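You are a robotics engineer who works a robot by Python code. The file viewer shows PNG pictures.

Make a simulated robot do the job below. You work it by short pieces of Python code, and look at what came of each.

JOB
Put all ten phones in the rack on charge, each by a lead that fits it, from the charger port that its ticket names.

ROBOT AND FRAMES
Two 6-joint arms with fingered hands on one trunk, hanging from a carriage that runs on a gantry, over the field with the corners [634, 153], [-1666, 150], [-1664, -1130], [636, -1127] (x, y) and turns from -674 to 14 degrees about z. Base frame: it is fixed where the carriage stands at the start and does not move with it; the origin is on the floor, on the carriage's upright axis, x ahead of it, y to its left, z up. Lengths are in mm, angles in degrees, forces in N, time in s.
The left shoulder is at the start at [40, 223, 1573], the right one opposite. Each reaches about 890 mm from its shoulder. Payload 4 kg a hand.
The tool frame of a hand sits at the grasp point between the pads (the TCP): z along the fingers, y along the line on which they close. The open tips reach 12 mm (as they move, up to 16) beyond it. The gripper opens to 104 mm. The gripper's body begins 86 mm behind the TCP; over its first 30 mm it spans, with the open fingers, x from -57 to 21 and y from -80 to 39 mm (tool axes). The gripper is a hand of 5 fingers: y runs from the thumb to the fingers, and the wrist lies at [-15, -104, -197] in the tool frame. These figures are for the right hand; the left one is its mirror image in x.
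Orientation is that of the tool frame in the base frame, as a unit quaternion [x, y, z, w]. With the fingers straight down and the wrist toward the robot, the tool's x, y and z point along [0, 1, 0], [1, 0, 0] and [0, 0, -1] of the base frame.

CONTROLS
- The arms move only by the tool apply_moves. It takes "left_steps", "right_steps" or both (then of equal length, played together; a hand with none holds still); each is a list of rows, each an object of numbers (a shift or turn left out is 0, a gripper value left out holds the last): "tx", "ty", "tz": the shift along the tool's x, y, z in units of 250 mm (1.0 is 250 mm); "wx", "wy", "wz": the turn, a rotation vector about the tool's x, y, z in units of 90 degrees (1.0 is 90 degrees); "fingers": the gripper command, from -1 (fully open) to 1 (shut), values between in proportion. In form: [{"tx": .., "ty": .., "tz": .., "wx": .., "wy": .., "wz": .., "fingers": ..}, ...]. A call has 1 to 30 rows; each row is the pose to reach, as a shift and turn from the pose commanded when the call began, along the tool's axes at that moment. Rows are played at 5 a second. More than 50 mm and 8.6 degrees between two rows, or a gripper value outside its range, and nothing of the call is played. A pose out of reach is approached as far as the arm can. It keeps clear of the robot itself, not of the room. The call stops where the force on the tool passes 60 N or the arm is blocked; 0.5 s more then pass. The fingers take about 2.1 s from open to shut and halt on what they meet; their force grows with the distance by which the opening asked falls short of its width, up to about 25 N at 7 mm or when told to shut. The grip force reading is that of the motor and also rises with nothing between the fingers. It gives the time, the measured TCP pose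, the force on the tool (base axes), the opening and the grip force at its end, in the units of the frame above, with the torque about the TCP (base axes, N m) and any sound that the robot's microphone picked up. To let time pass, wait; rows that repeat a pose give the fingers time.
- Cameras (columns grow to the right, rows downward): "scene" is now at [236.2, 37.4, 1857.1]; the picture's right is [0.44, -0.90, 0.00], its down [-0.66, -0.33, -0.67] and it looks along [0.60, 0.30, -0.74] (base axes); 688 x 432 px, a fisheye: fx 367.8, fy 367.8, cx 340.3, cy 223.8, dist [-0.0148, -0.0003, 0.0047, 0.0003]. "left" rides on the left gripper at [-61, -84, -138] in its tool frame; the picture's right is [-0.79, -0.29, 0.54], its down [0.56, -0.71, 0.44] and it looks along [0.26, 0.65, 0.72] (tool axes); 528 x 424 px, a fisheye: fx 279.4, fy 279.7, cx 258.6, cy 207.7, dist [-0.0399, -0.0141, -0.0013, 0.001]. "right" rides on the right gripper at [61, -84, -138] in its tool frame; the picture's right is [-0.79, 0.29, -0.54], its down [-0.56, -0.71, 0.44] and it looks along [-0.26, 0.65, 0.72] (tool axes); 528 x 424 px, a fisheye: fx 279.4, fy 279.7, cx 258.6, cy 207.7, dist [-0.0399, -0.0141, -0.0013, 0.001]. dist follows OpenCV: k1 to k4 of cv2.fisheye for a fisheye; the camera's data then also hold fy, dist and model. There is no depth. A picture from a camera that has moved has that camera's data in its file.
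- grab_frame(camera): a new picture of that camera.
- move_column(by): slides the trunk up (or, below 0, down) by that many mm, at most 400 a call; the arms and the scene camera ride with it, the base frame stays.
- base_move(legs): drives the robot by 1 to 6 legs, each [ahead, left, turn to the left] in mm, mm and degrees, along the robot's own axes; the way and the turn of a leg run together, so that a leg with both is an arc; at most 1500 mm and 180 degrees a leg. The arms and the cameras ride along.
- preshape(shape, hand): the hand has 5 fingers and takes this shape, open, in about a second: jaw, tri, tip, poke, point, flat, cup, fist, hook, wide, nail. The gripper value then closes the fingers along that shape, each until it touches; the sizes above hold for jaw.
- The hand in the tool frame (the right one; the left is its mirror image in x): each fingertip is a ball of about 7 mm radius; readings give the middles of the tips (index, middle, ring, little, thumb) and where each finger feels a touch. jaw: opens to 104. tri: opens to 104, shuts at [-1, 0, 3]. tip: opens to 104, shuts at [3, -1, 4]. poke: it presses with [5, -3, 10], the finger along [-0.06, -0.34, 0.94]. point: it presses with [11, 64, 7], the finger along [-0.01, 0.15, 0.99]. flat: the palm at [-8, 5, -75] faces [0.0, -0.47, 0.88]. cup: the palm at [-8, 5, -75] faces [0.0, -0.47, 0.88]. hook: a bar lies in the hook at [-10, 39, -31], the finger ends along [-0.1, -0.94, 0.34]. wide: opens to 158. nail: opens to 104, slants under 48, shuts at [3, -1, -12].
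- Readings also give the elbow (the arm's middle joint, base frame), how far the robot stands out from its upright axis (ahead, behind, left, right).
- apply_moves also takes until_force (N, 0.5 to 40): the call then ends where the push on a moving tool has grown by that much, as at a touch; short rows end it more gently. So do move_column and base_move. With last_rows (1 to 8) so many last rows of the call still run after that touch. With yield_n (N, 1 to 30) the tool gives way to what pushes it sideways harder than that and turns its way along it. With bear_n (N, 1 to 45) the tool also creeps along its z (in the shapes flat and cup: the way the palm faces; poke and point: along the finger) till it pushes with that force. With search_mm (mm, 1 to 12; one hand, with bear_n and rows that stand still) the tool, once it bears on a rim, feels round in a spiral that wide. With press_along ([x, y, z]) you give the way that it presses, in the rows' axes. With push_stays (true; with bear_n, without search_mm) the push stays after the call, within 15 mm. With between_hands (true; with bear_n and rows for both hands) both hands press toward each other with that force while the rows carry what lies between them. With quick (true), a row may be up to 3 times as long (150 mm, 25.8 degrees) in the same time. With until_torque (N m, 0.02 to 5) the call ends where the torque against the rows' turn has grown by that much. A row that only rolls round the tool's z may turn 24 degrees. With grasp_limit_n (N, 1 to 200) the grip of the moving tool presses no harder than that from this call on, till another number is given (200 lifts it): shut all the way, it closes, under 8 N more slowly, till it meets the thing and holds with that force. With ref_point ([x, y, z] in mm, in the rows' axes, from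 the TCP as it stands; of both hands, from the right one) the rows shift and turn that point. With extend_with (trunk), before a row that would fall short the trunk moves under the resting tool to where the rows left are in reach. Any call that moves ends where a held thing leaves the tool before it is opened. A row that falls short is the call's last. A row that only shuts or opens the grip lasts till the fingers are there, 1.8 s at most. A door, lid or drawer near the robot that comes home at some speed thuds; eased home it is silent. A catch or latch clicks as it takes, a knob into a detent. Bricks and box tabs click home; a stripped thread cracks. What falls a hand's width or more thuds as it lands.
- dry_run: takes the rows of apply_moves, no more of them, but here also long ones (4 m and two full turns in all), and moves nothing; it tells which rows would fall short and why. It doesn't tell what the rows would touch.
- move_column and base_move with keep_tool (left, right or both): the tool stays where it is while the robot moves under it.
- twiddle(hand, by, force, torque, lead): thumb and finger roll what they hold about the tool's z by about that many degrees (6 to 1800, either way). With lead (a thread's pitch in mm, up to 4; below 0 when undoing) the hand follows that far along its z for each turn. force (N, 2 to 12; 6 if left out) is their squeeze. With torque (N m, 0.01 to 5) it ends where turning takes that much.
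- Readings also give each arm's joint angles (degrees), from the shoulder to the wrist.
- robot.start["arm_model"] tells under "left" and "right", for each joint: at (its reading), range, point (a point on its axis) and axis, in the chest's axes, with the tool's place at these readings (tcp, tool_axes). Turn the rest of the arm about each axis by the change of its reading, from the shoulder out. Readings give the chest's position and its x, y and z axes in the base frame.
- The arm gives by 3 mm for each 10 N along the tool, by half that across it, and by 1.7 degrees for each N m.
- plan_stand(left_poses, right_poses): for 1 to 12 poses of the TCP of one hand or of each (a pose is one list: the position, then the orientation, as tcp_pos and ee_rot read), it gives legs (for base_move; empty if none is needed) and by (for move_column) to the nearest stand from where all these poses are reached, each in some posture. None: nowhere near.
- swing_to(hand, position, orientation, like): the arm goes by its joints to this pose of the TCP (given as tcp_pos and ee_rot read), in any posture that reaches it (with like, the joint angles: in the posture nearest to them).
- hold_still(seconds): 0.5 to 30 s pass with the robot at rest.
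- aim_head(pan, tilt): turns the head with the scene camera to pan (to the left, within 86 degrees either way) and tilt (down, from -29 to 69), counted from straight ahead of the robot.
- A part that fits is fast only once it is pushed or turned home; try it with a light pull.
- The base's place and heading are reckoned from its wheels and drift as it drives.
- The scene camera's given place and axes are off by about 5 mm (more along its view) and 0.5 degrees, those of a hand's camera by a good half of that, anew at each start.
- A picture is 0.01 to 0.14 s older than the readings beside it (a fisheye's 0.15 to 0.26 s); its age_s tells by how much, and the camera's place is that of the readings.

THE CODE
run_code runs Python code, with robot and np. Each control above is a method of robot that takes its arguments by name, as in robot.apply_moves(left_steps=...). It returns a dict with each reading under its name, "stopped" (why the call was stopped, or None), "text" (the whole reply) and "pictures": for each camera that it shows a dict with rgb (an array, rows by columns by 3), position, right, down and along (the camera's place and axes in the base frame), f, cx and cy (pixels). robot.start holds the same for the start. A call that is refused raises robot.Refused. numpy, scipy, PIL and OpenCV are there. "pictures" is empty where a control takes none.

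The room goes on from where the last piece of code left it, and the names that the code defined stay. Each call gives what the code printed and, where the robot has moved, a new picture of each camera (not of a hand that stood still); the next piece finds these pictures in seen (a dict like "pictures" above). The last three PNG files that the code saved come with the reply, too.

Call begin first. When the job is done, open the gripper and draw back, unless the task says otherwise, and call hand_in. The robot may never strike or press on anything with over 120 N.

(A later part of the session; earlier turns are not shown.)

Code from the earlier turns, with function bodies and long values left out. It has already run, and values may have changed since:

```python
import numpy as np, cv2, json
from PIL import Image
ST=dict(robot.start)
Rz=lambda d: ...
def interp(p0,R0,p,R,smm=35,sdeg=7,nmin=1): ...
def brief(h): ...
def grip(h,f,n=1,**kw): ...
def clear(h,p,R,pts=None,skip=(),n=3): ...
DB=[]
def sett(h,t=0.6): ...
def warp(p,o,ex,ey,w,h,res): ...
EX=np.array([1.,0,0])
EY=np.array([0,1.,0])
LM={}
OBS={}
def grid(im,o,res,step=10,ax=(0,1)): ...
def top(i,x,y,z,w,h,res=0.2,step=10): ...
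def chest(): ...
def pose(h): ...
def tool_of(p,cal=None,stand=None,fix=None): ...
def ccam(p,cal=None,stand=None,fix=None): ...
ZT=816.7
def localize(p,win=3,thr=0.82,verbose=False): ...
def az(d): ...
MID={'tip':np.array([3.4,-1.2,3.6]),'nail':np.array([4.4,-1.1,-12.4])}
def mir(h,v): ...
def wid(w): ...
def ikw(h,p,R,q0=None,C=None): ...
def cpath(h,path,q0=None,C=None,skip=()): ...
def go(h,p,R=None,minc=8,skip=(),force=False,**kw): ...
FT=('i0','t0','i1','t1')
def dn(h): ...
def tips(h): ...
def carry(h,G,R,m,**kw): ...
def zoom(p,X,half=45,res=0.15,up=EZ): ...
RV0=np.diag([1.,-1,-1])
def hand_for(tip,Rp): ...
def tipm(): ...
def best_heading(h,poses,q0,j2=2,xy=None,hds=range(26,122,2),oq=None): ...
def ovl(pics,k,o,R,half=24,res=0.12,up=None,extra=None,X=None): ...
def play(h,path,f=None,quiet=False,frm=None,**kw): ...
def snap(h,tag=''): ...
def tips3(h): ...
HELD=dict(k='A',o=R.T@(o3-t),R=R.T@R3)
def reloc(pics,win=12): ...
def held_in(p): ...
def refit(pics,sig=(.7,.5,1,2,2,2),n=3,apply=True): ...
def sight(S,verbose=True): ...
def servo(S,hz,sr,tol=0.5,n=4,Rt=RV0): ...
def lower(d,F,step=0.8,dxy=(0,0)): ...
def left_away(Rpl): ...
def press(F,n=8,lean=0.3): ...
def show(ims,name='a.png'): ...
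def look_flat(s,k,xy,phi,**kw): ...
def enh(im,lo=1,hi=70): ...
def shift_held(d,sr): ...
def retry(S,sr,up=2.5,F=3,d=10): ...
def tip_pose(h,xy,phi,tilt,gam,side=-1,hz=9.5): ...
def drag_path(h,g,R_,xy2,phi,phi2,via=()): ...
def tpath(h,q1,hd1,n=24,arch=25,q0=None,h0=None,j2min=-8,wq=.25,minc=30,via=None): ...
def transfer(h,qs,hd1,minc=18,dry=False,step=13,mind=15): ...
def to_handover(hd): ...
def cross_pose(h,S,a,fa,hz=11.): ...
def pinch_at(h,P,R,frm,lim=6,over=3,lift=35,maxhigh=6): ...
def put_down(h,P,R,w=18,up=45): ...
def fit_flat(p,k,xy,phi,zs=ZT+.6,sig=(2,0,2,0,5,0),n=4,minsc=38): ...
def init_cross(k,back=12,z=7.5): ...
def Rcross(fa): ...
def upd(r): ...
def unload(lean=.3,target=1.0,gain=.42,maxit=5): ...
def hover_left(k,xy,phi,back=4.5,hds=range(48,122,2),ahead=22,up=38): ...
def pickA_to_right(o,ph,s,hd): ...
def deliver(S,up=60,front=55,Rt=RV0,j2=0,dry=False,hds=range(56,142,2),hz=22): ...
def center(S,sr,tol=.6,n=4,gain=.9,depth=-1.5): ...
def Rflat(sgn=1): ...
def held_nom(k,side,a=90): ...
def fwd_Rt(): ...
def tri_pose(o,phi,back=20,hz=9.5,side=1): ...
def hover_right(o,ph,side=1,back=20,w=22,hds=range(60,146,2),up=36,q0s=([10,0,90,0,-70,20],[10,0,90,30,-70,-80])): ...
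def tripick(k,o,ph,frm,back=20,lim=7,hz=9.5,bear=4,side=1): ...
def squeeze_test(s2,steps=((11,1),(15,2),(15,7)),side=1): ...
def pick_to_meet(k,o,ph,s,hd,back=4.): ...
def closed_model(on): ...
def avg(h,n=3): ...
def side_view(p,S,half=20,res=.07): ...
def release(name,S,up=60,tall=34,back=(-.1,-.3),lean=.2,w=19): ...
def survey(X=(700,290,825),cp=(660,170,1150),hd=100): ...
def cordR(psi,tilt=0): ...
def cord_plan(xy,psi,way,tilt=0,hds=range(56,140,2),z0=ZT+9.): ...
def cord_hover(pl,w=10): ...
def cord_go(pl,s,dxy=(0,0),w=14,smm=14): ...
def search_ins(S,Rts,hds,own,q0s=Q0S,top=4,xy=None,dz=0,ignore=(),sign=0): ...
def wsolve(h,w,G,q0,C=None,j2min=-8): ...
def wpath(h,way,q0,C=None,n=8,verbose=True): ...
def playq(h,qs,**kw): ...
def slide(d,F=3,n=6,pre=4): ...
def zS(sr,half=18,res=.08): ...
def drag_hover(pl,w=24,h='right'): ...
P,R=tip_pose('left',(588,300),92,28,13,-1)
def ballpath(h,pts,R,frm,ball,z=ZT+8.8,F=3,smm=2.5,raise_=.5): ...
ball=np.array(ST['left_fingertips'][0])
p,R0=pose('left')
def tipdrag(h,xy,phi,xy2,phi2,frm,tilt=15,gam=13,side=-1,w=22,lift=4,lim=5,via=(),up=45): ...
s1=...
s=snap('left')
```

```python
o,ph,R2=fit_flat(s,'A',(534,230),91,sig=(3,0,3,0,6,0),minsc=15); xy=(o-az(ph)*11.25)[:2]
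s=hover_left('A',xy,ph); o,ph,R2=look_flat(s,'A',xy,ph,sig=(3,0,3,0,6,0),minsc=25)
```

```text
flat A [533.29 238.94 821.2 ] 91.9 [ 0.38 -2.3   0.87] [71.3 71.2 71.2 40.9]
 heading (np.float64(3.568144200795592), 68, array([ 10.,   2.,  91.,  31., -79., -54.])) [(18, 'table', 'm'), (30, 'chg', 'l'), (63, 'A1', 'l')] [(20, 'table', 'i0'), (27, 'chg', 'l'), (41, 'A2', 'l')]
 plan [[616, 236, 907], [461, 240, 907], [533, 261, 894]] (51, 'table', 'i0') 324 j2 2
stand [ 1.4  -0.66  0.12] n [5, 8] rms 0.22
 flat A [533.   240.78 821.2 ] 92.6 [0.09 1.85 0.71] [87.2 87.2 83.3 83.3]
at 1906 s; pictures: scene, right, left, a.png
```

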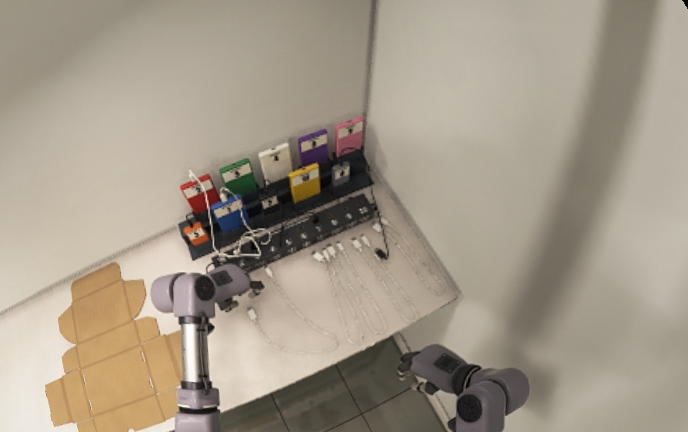

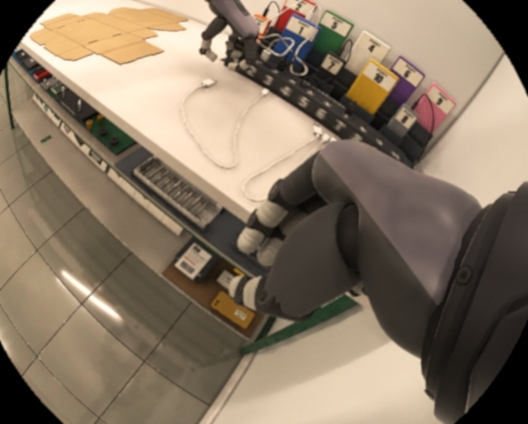

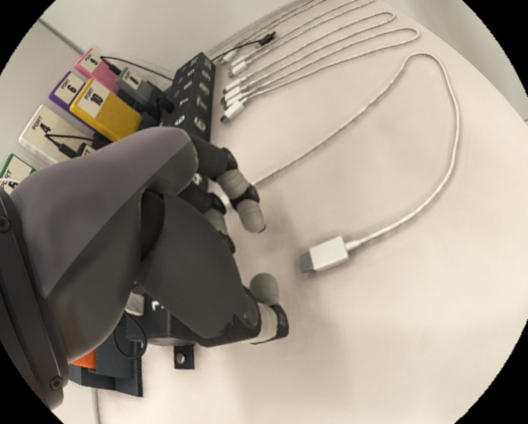

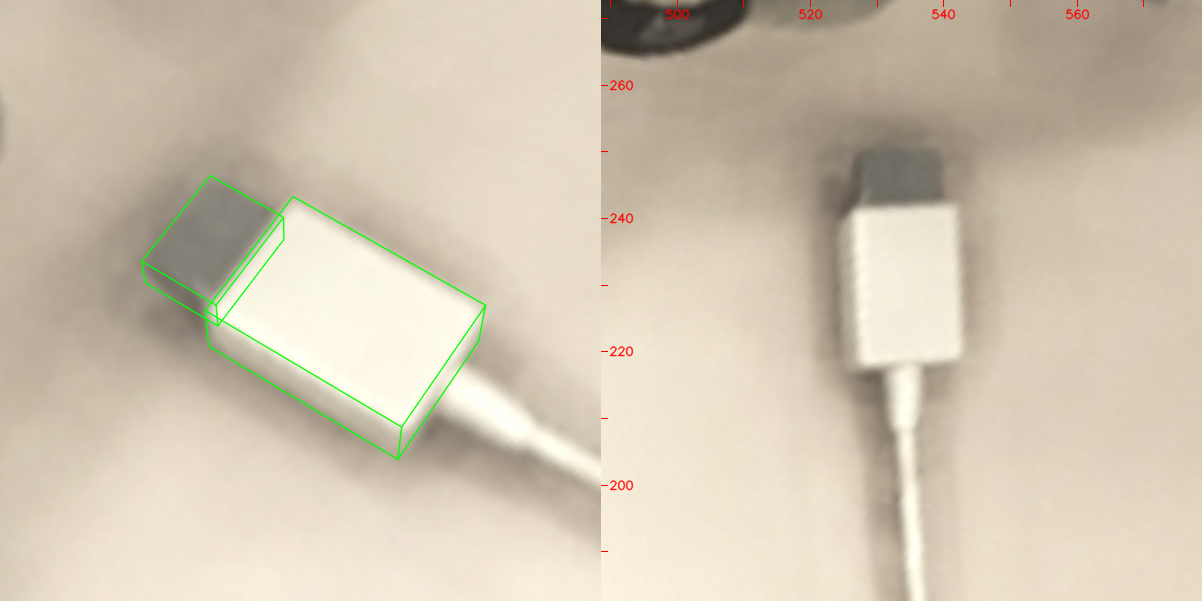

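```python
R2=pickA_to_right(o,ph,s,90)
```

```text
down [-1.29  1.68 -0.13] True [[-10.8, 16.2, -5.2], None]
 shut 11.5 4.6 ([[-6.8, 10.3, -11.6], [-0.5, -15.3, -12.2]], [[-5.9, 5.8, -9.7], [-1.7, -10.2, -13.0]]) []
 lift 10.8 4.6 ([[-6.8, 10.3, -11.6], [-0.5, -15.3, -12.2]], [[-6.1, 4.2, -11.9], [-2.6, -9.6, -13.3]])
short left 3.7 0.2
 plan [[591, 246, 940], [492, 248, 940], [600, 250, 1004], [500, 255, 1004], [553, 258, 1018]] (45, 'table', 'wrist') 157 j2 -7
left: p=[ 551.12  257.66 1019.4 ] F=[0.7, 0.1, -0.7] w=11.4 gf=5.2 q=[   4.3   -7.    79.6  126.6  -59.8 -148.5] stop=None ([[-6.8, 10.3, -11.6], [-1.5, -16.0, -12.9]], [[-6.3, 5.3, -12.0], [-2.0, -11.1, -13.0]])
stand [-0.04 -0.78  0.21] n [6, 8] rms 0.41
 inleft [ 0.65 -0.28 -2.88  0.84 -2.62  0.99] [67.2 46.8 45.9 44.9]
 square [   4.   -8.   80.  128.  -58. -148.   -7.   -7.   93.  126.  -26.  -28.] [0.82 5.32 4.35]
 approach [ -8.  -7.  93. 126. -26. -28.] 0.1 (50, 'table', 'wrist') 44 2
 fix [ 0.34 -0.29 -0.36 -0.19  0.05  0.01] [-0.29  0.54 -0.05 -0.17  0.01 -0.17]
 off [-0.15  0.88  1.25] None ([[-6.8, 10.3, -11.6], [0.3, -16.0, -12.8]], [[-5.8, 5.7, -12.1], [-1.6, -9.3, -13.3]])
 fit2 [ 0.15 -0.56 -0.07  1.32 -1.79 -2.36] [106.  101.2 100.6 100.1]
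[-0.1  -0.74 -0.08]
 closed 1.6 8.2 ([[6.2, 10.3, 3.1], [-10.3, 7.8, 2.9], [0.1, -8.3, 3.1]], [[7.1, 5.5, 4.0], [-8.8, 4.1, 4.2], [-0.9, -3.4, 2.7]])
 held 1.4 19.9 ([[6.2, 10.3, 3.1], [-10.3, 7.8, 2.9], [-0.4, -7.7, 3.4]], [[7.3, 4.8, 4.3], [-9.4, 3.7, 4.4], [-1.3, -3.0, 3.0]])
 fit2 [-0.35  0.23  0.93  1.55  1.59  3.36] [94.5 89.9 89.8 78.2]
 HELD [ 3.59 -0.62 21.47] [0.23 0.03 0.97] [-0.97 -0.06  0.23] tip [ 5.67 -0.39 30.22]
at 1944 s; pictures: scene, right, left, b.png, a.png
```

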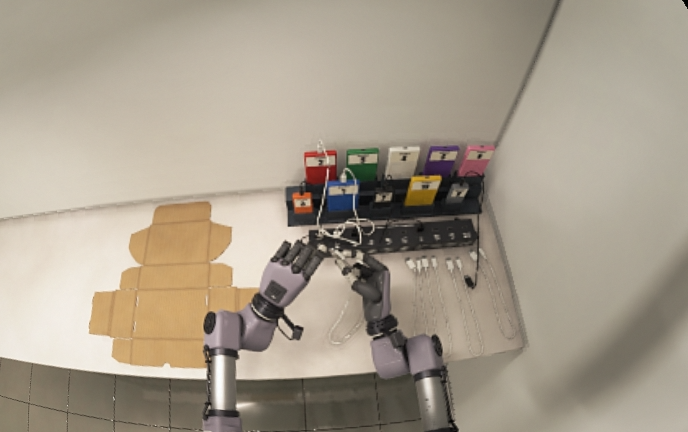

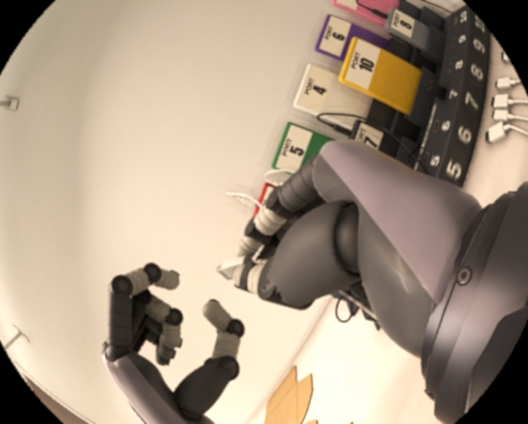

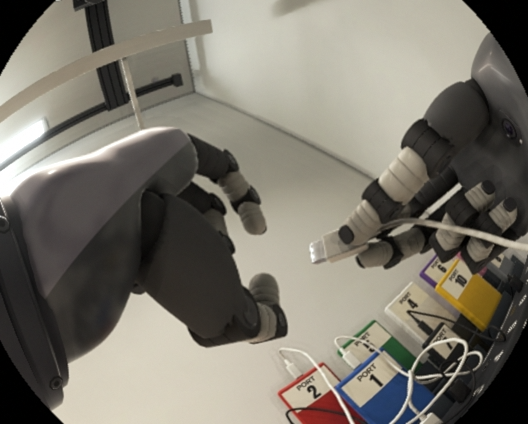

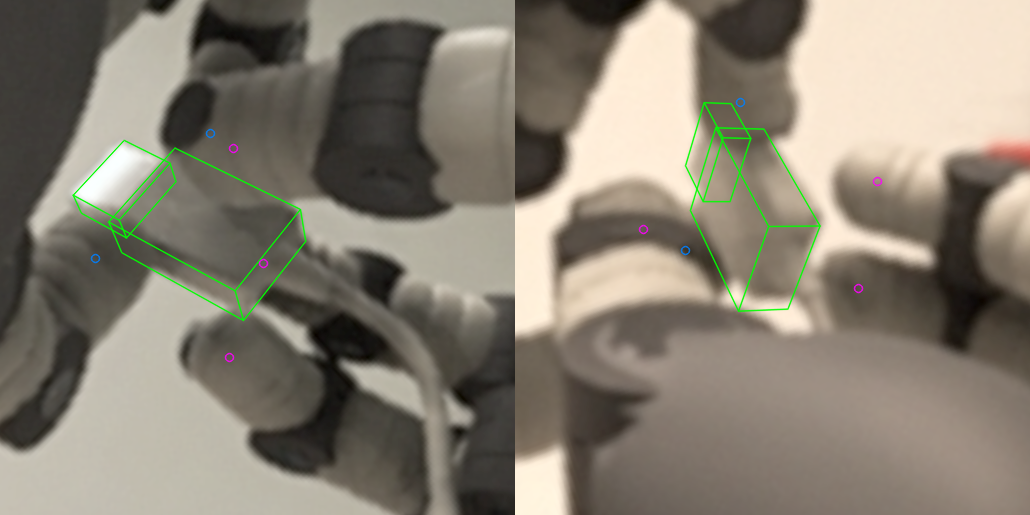

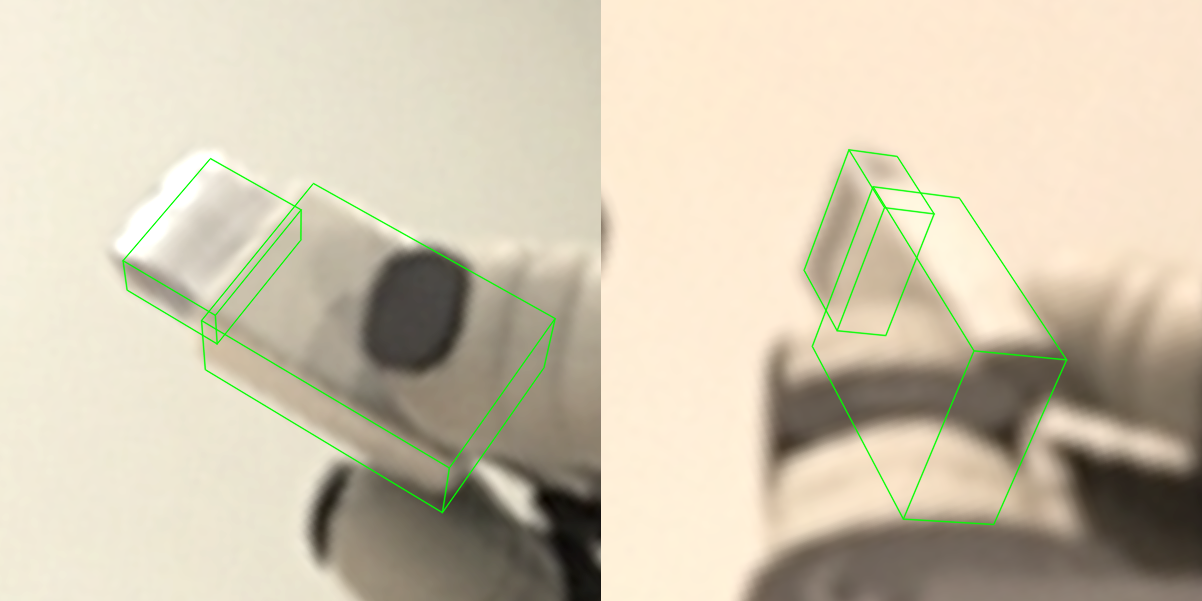

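```python
def predeliver(S,up=60,front=55,Rt=RV0,j2=0,hds=range(56,142,2)):
    pn,Rn=hand_for(S,Rt); pre=np.array([S[0],min(S[1]-front,320+(S[2]>900)*70),max(S[2]+up,950)])
    pp,_=hand_for(pre,Rt); b=best_heading('right',[(pn,Rn),(pp,Rn)],[10,0,80,0,-60,0],j2=j2,hds=hds); print(' heading',b,clear('right',pn-[0,0,9],Rn,skip=FT,n=4))
    transfer('right',tpath('right',ikw('right',pp,Rn,b[2],(chest()[0],Rz(b[1])))[0],b[1],arch=0),b[1])
    sett('right',.6); s=snap('right'); reloc([s]); print(brief('right'),tips3('right')); return s,Rn
left_away(R2); S=LM['p4'][0].copy()
sr,Rn=predeliver(S)
show([zoom(sr,S+[0,0,10],60,.2)[0],ovl([sr],'A',*held_in(sr),24,.08)])
```

```text
heading (np.float64(5.438354652042711), 114, array([ 10.,   0., 106., -22., -85.,  12.])) [(18, 'ph1', 'i2'), (32, 'ph7', 'r'), (36, 'B7', 'l'), (36, 'C1', 'i3')]
 plan [[637, 256, 1004], [526, 267, 1004], [681, 289, 987], [562, 309, 987], [643, 319, 981]] (44, 'table', 'wrist') 191 j2 -7
stand [-1.74 -0.93  0.14] n [11] rms 0.62
right: p=[642.14 318.58 979.39] F=[-0.4, -0.8, 0.8] w=1.1 gf=19.9 q=[ 10.2   0.4 106.4 -22.  -85.3  11.7] stop=None ([[6.2, 10.3, 3.1], [-10.3, 7.8, 2.9], [-0.4, -7.7, 3.4]], [[7.6, 5.1, 4.3], [-8.7, 5.2, 3.3], [-1.1, -3.8, 3.4]])
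at 1958 s; pictures: scene, right, left, a.png
```

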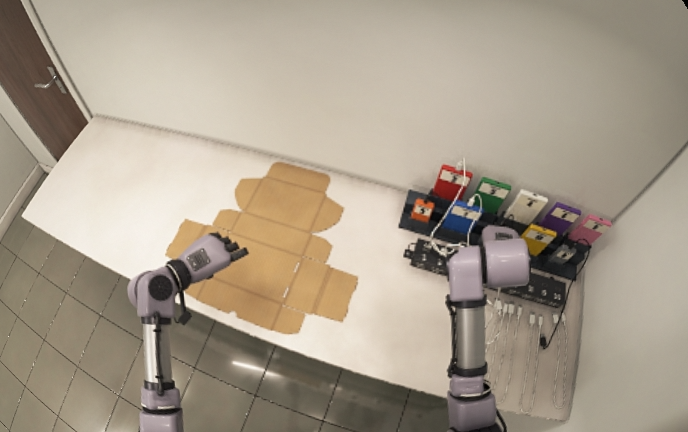

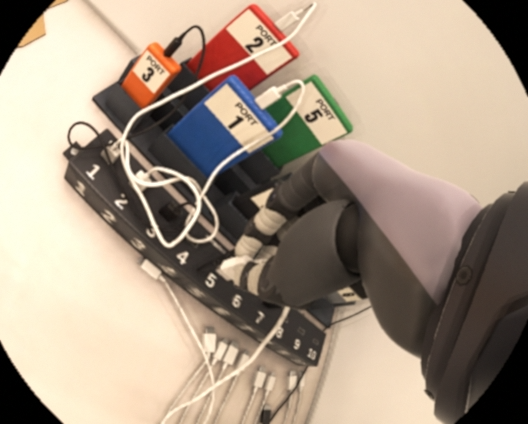

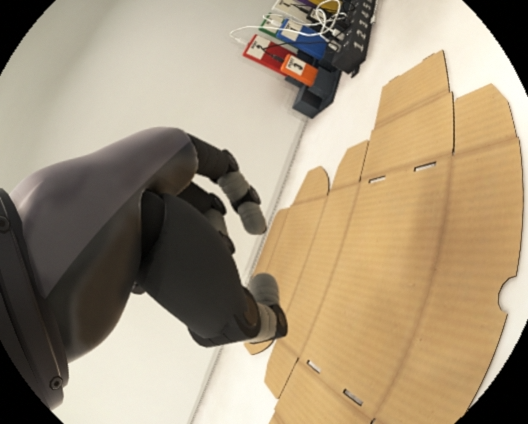

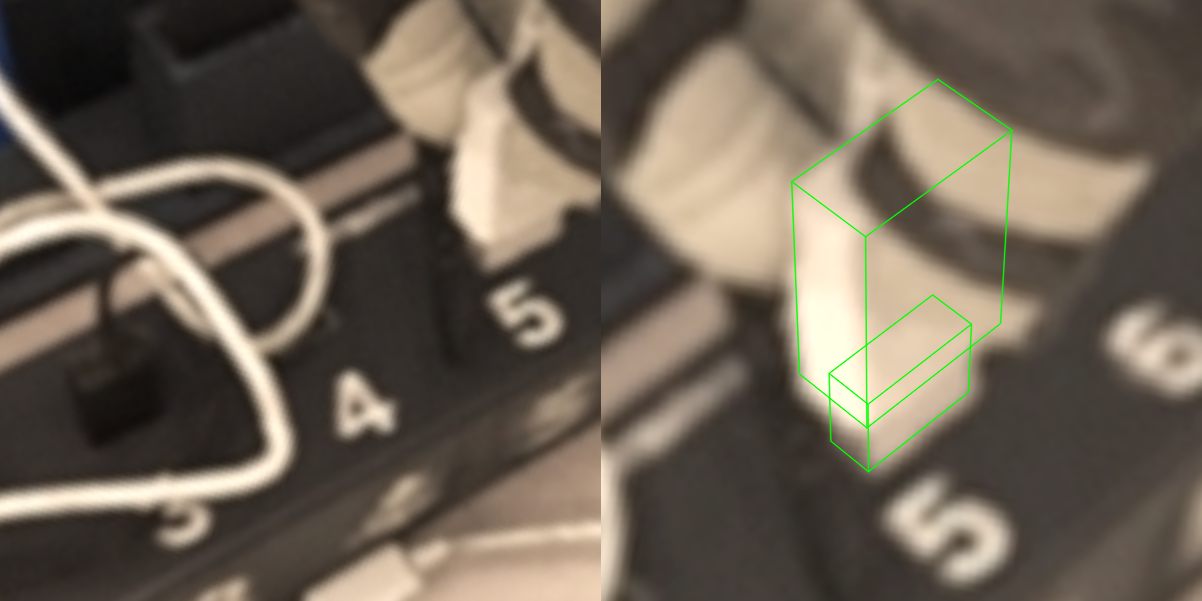

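```python
print(type(DB),len(DB))
ids=list(DB.keys()) if isinstance(DB,dict) else list(range(len(DB)))
c=[i for i in ids[-140:] if DB[i]['h']=='right' and np.linalg.norm(DB[i]['tcp'][0]-[768,368,912])<6]; print(c)
pb=DB[c[-1]]
def sweep(pa,pb,x,y,zs,w=110,h=110,res=.3):
    ims=[]
    for z in zs:
        a=warp(ccam(pa),[x,y,z],EX,EY,w,h,res).mean(2); b=warp(ccam(pb),[x,y,z],EX,EY,w,h,res).mean(2)
        im=grid(np.ascontiguousarray(np.dstack([a,b,b]).astype(np.uint8)),[x,y,z],res,20); im=np.array(im); cv2.putText(im,str(z),(5,im.shape[0]-8),0,.7,(255,255,0),2); ims.append(im)
    return ims
ims=sweep(sr,pb,635,380,[858,870,882,894,906,920]); Image.fromarray(np.vstack([np.hstack(ims[:3]),np.hstack(ims[3:])])).save('a.png')
```

```text
<class 'list'> 480
[417]
at 1958 s; pictures: a.png
```

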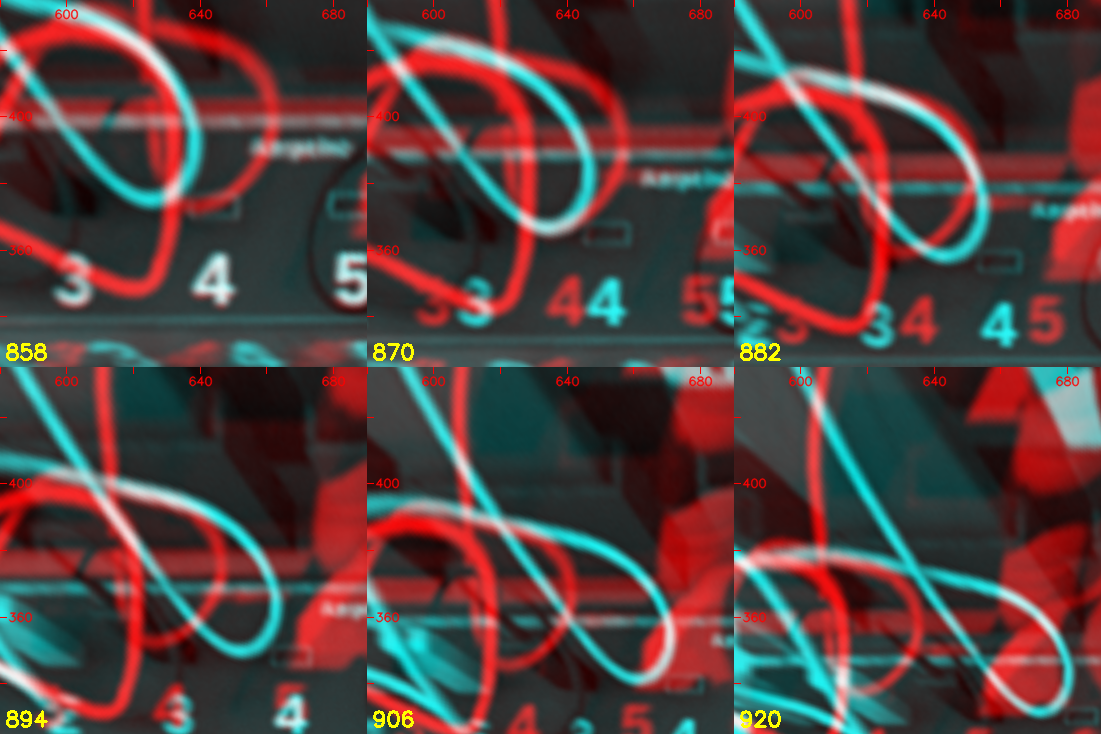

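```python
refit([sr]); 
carry('right',np.array([660,338,S[2]+30]),Rn,tipm(),minc=5); sr,e=sight(S)
pn,_=hand_for([660,340,S[2]+4],Rn@HELD['R']); t,R=tool_of(sr); pts=[np.array([660,340,S[2]+4.5]),S+[5,-10,4],S+[-1,4,4]]
path=[]; a=t
for g in pts:
    b=hand_for(g,RV0)[0]; path+=interp(a,Rn,b,Rn,smm=4); a=b
play('right',path,frm=(t,R),until_force=3); sr,e=sight(S); print(brief('right'),tips3('right'))
show([zoom(sr,S+[0,0,5],35,.12)[0],ovl([sr],'A',*held_in(sr),24,.08)])
```

```text
refit [-0.21  0.06  0.04 -1.45 -1.15  0.43] [np.float64(60.7), np.float64(60.7), np.float64(60.7)]
 tip-socket [ 16.25 -34.7   30.1 ] tilt [-1.38  1.35 -0.72]
 tip-socket [-2.04  2.95  4.64] tilt [-1.84  1.15 -0.24]
right: p=[641.3  377.38 895.43] F=[-0.2, -0.9, 0.0] w=1.1 gf=20.3 q=[ 15.3   3.7  82.7 -19.8 -68.3  17.9] stop=None ([[6.2, 10.3, 3.1], [-10.3, 7.8, 2.9], [-0.4, -7.7, 3.4]], [[7.7, 5.4, 4.1], [-9.3, 4.5, 4.3], [-1.7, -3.2, 3.7]])
at 1965 s; pictures: scene, right, a.png
```

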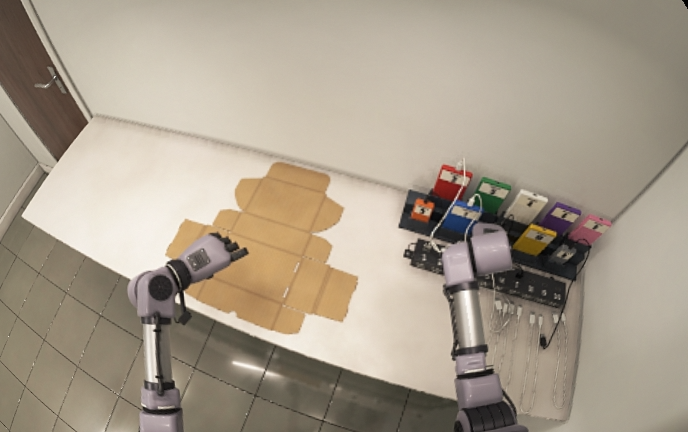

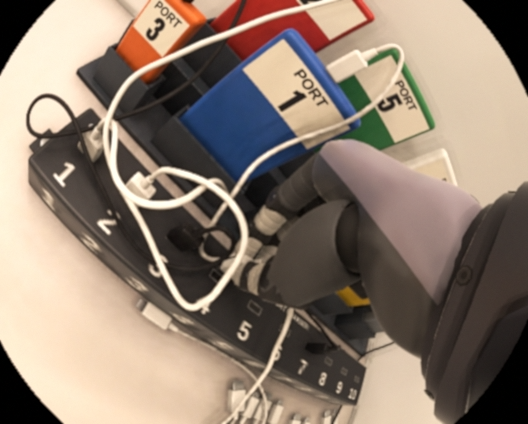

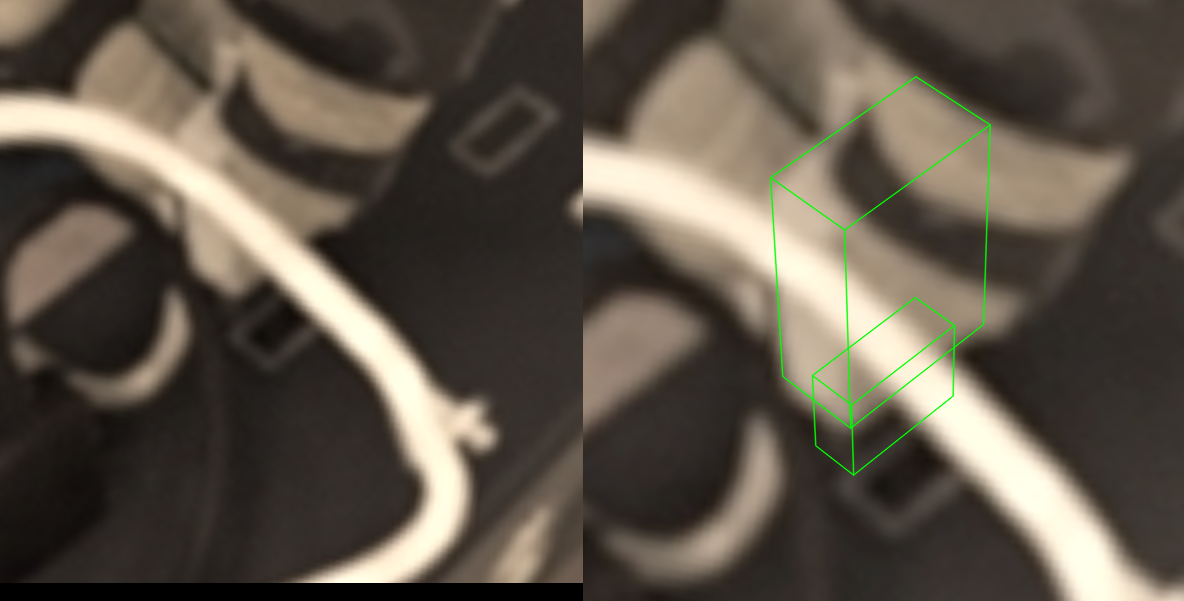

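```python
print(sr['fix'],len(OBS[sr['id']]))
sr=servo(S,3,sr,tol=.5,n=3); im0=ovl([sr],'A',*held_in(sr),18,.07); print(sr['fix'],list(OBS[sr['id']]))
lower(11,3,dxy=-chest()[1][:2,0]*1.2); sr,e=sight(S); sr,e=center(S,sr); print(tips3('right'),ST['right_contact_force'])
show([im0,ovl([sr],'A',*held_in(sr),18,.07)])
```

```text
[-0.2   1.01 -0.13  0.09  0.07 -0.06] 8
 tip-socket [-0.18 -0.45  2.61] tilt [0.08 0.18 0.23]
[ 0.27  0.95 -0.58  0.02  0.05 -0.2 ] ['d1', 'd5', 'd7', 'd8', 'd9', 't1', 't5']
 lower [-0.4   1.79 -1.51] F [0.6, -0.7, 1.3] ['stopped in row 5 (right hand): the force on the tool changed by as much as was asked; the '] {}
 tip-socket [-0.31  0.06  1.41] tilt [0.04 0.17 0.22]
([[6.2, 10.3, 3.1], [-10.3, 7.8, 2.9], [-0.4, -7.7, 3.4]], [[6.7, 5.2, 3.8], [-8.9, 5.0, 4.4], [0.0, -3.3, 3.3]]) [-0.4, -0.4, 1.0]
at 1968 s; pictures: scene, right, a.png
```

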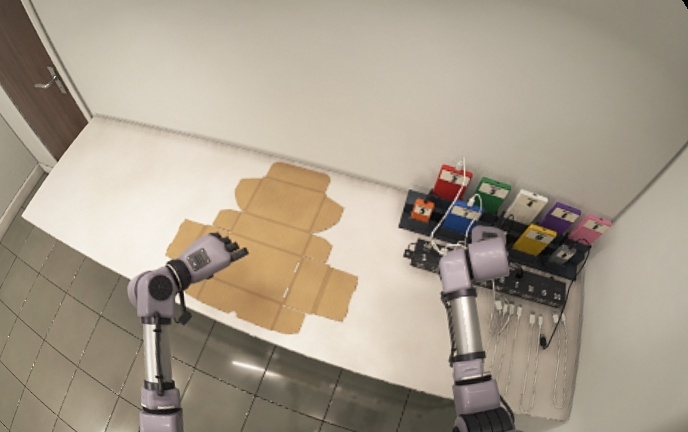

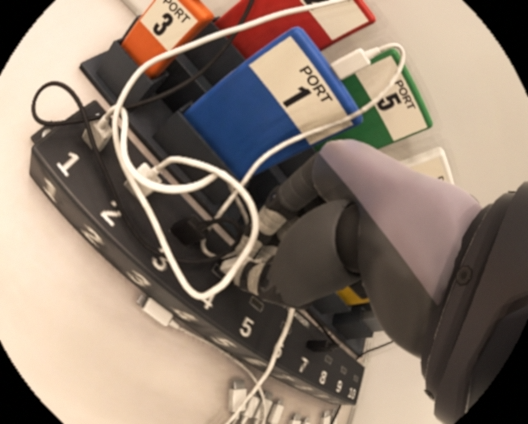

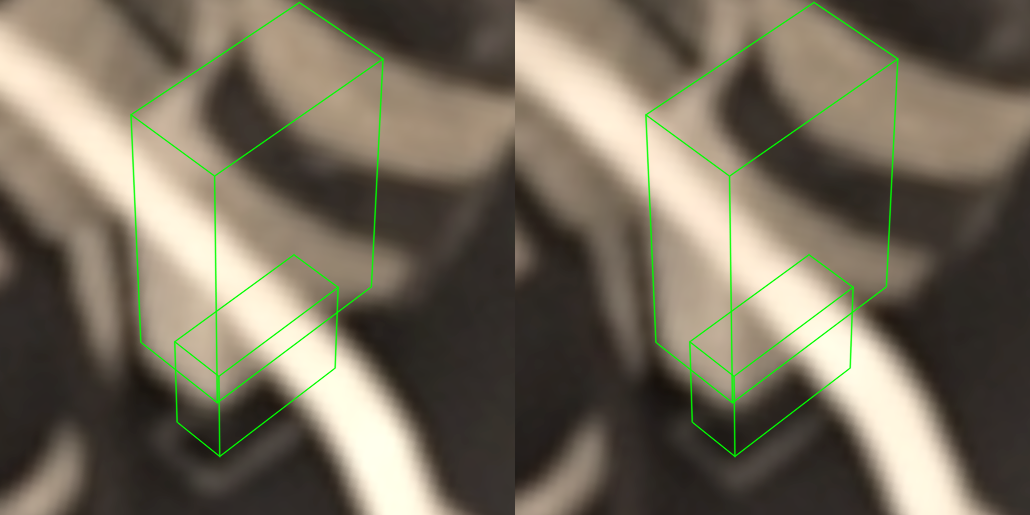

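```python
d=S-ccam(sr)['position']; d/=np.linalg.norm(d); sh=d*1.3/abs(d[2]); print(sh); shift_held(sh,sr)
sr,e=retry(S,sr,up=2.5,F=3,d=8); sr,e=center(S,sr); print(tips3('right'),ST['right_contact_force'])
show([enh(zoom(sr,S,18,.07)[0]),ovl([sr],'A',*held_in(sr),18,.07)])
```

```text
[ 0.75  0.76 -1.3 ]
 tip-socket [0.5  0.48 4.02] tilt [0.03 0.23 0.28]
 tip-socket [0.39 0.42 2.4 ] tilt [ 0.2  -0.3  -0.26]
 tip-socket [-0.03  0.23  2.28] tilt [ 0.05  0.19 -0.27]
 lower [-0.6   1.09 -2.41] F [0.8, -0.2, 0.2] ['stopped in row 7 (right hand): the force on the tool changed by as much as was asked; the '] {}
 tip-socket [-0.67  0.39 -0.48] tilt [ 0.04  0.15 -0.26]
 tip-socket [ 0.26 -0.   -0.39] tilt [ 0.1   0.22 -0.27]
([[6.2, 10.3, 3.1], [-10.3, 7.8, 2.9], [-0.4, -7.7, 3.4]], [[7.3, 5.3, 3.6], [-8.7, 5.1, 4.2], [-0.7, -2.8, 2.8]]) [-1.0, 0.9, 0.3]
at 1975 s; pictures: scene, a.png
```

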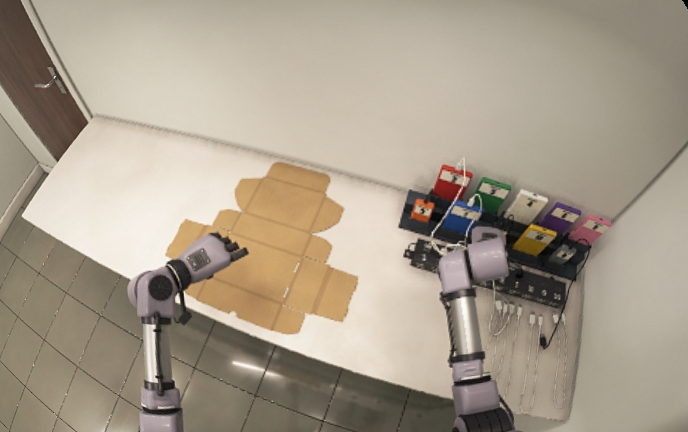

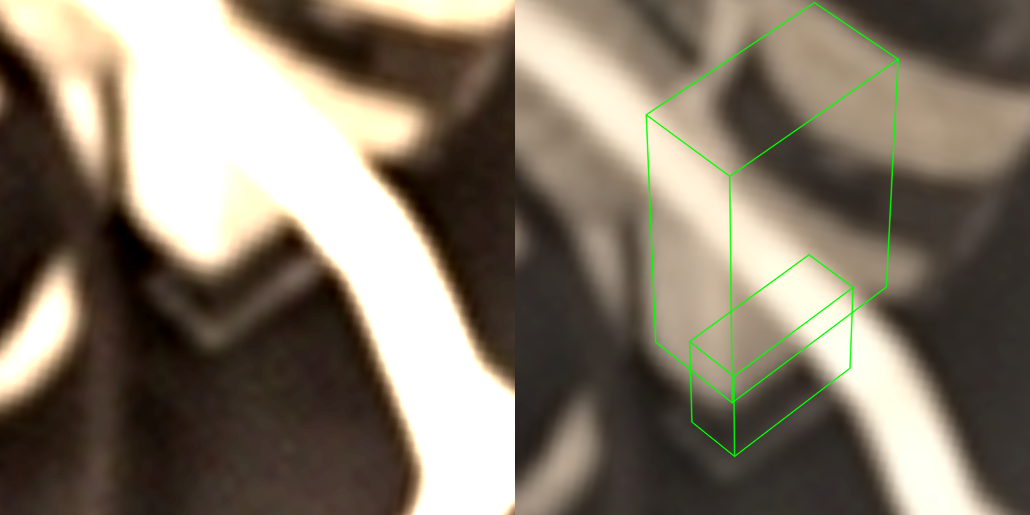

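```python
grip('right',1,2,grasp_limit_n=22); press(17); sr,e=sight(S); print(tips3('right'),ST['right_contact_force'])
show([enh(zoom(sr,S,18,.07)[0]),ovl([sr],'A',*held_in(sr),18,.07)])
```

```text
!! heard snap at 1977.0
 press 17 [ 0.42 -0.84 -8.1 ] F [-1.9, 0.1, 13.7] ['heard: snap']
 tip-socket [ 1.09  0.1  -8.91] tilt [ 0.78  0.24 -0.27]
([[6.0, 9.1, 3.6], [-10.3, 7.8, 2.9], [-1.1, -6.4, 2.0]], [[5.9, 5.2, 3.7], [-9.6, 5.2, 4.2], [-1.2, -2.8, 2.5]]) [-1.0, 0.9, 12.8]
at 1978 s; pictures: scene, right, a.png
```

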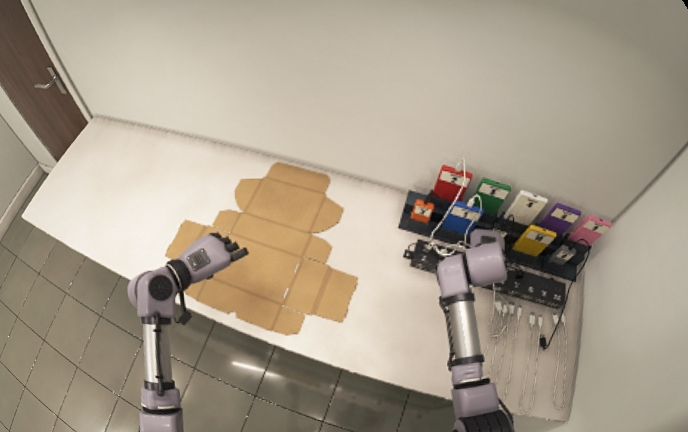

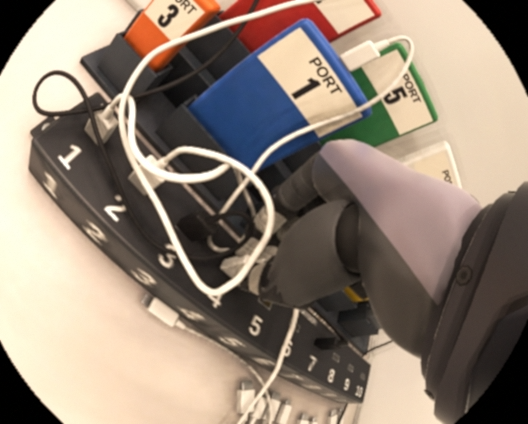

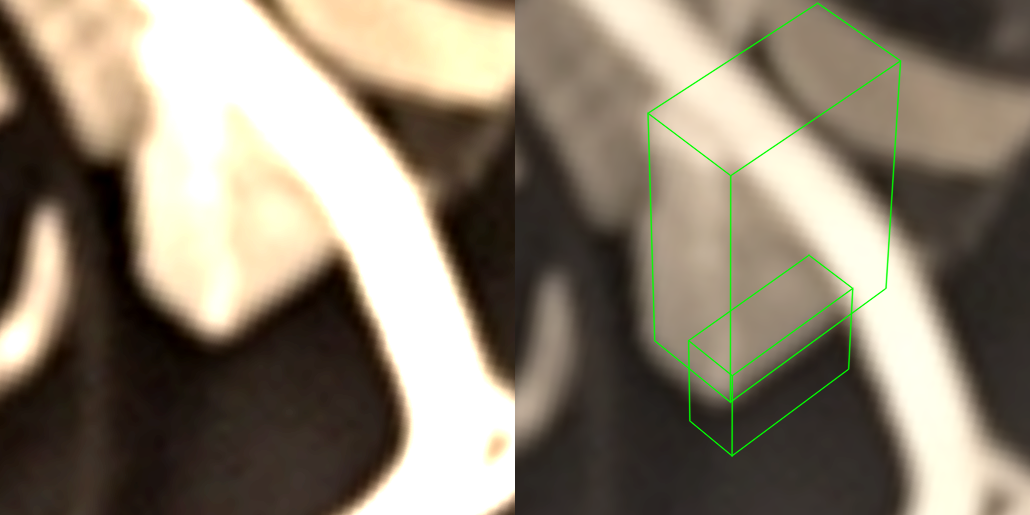

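```python
press(20,n=4); sr,e=sight(S)
s=release('A4',S,up=70); im=zoom(s,S+[0,0,10],30,.1)[0]
p,R=pose('right'); go('right',p+[5,-40,35],R)
s=survey(X=(680,270,825),cp=(620,140,1150),hd=106)
show([im,top(s,690,230,ZT+3,300,280,0.45,20)])
```

```text
press 20 [ 0.   0.2 -0.5] F [-1.8, 0.1, 19.6] []
 tip-socket [ 1.15  0.37 -9.42] tilt [ 0.93  0.23 -0.28]
 unloaded [-1.8  2.9  2.3] 3
 open [-0.5, -0.1, 0.6] ([[6.9, 15.9, 3.9], [-9.6, 17.0, 4.4], [-0.1, -17.2, 3.1]], None)
right: p=[640.52 357.5  949.9 ] F=[-0.1, -0.4, 0.4] w=19.0 gf=0.1 q=[ 13.3   2.   95.1 -22.1 -76.8  14.3] stop=None None
look right q [  2.  -3. 126. -12. -92.   4.] tcp [ 682.  230. 1016.] cam [ 620.  140. 1150.] pix [175. 275.] [(167, 'A4', 'i0')]
 plan [[626, 283, 1017], [700, 264, 1017], [682, 230, 1016]] (83, 'C1', 'i2') 367 j2 -3
stand [-0.35 -1.08  0.06] n [7] rms 0.54
at 1997 s; pictures: scene, right, left, a.png
```

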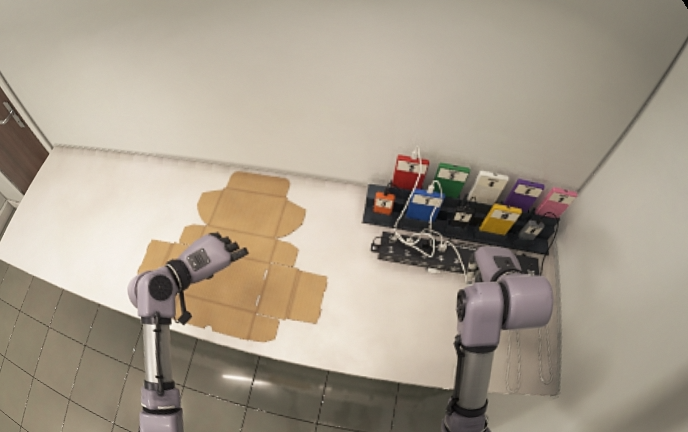

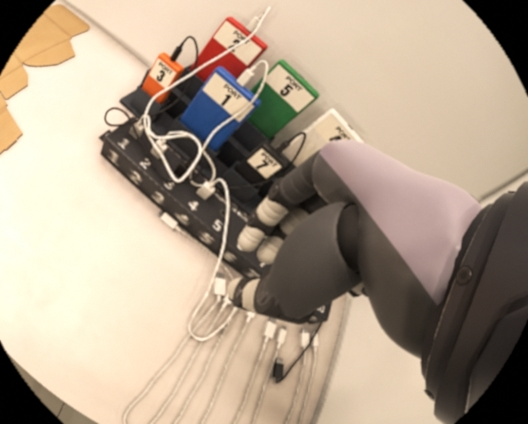

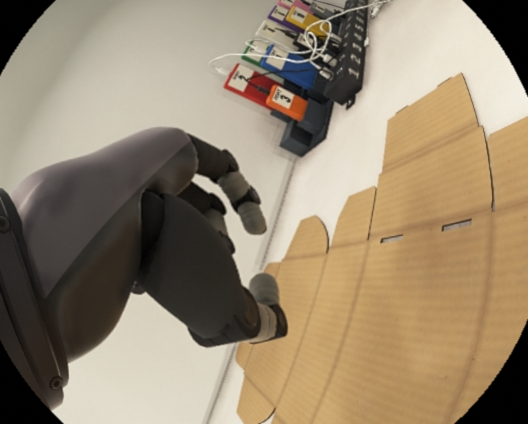

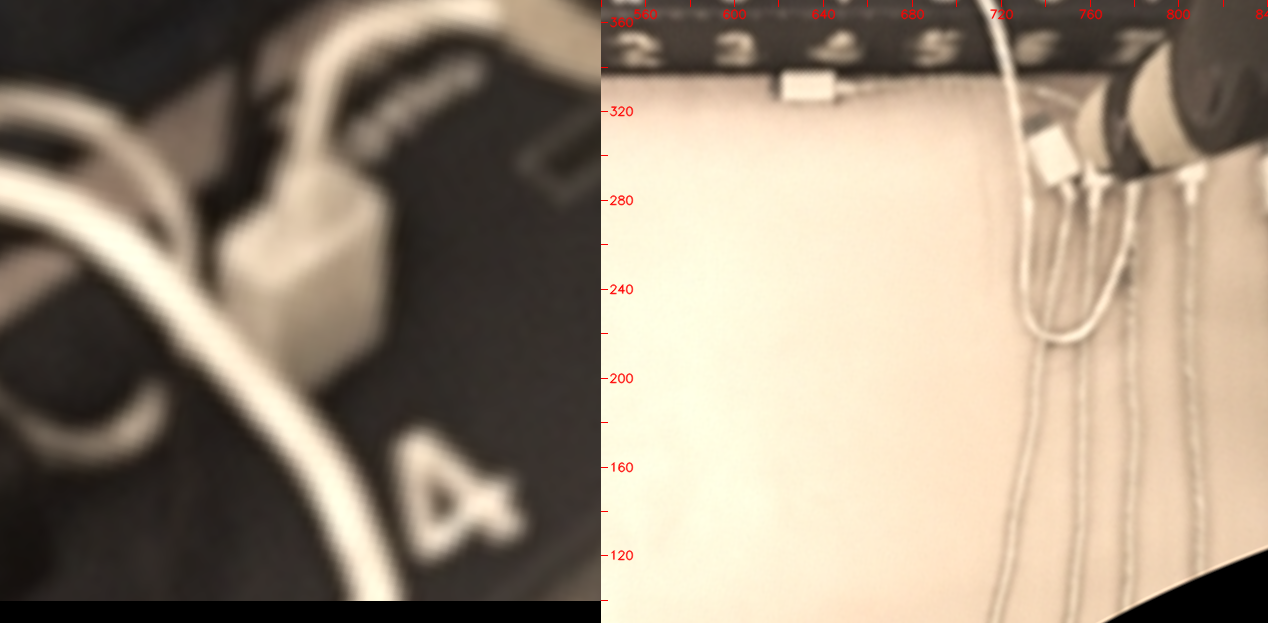

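```python
sa=survey(X=(765,270,825),cp=(690,170,1060),hd=98)
sb=survey(X=(765,270,825),cp=(780,130,1060),hd=98)
ims=sweep(sa,sb,755,275,[818,822,826,832,840,855],w=110,h=140,res=.3); Image.fromarray(np.vstack([np.hstack(ims[:3]),np.hstack(ims[3:])])).save('a.png')
```

```text
look right q [  3.   1. 107. -12. -73.   4.] tcp [771. 258. 936.] cam [ 690.  170. 1060.] pix [176. 275.] [(89, 'chg', 'i0')]
 plan [[691, 259, 992], [763, 231, 992], [771, 258, 936]] (89, 'chg', 'i0') 369 j2 -3
stand [-0.92 -0.28  0.05] n [11] rms 0.4
look right q [ -9.  26. 113.  26. -55.   5.] tcp [803. 247. 935.] cam [ 780.  130. 1060.] pix [175. 274.] [(47, 'side', 'el')]
 plan [[802, 248, 935]] (47, 'side', 'el') 394 j2 1
stand [-0.64 -0.83  0.16] n [13] rms 0.65
at 2010 s; pictures: scene, right, left, a.png
```

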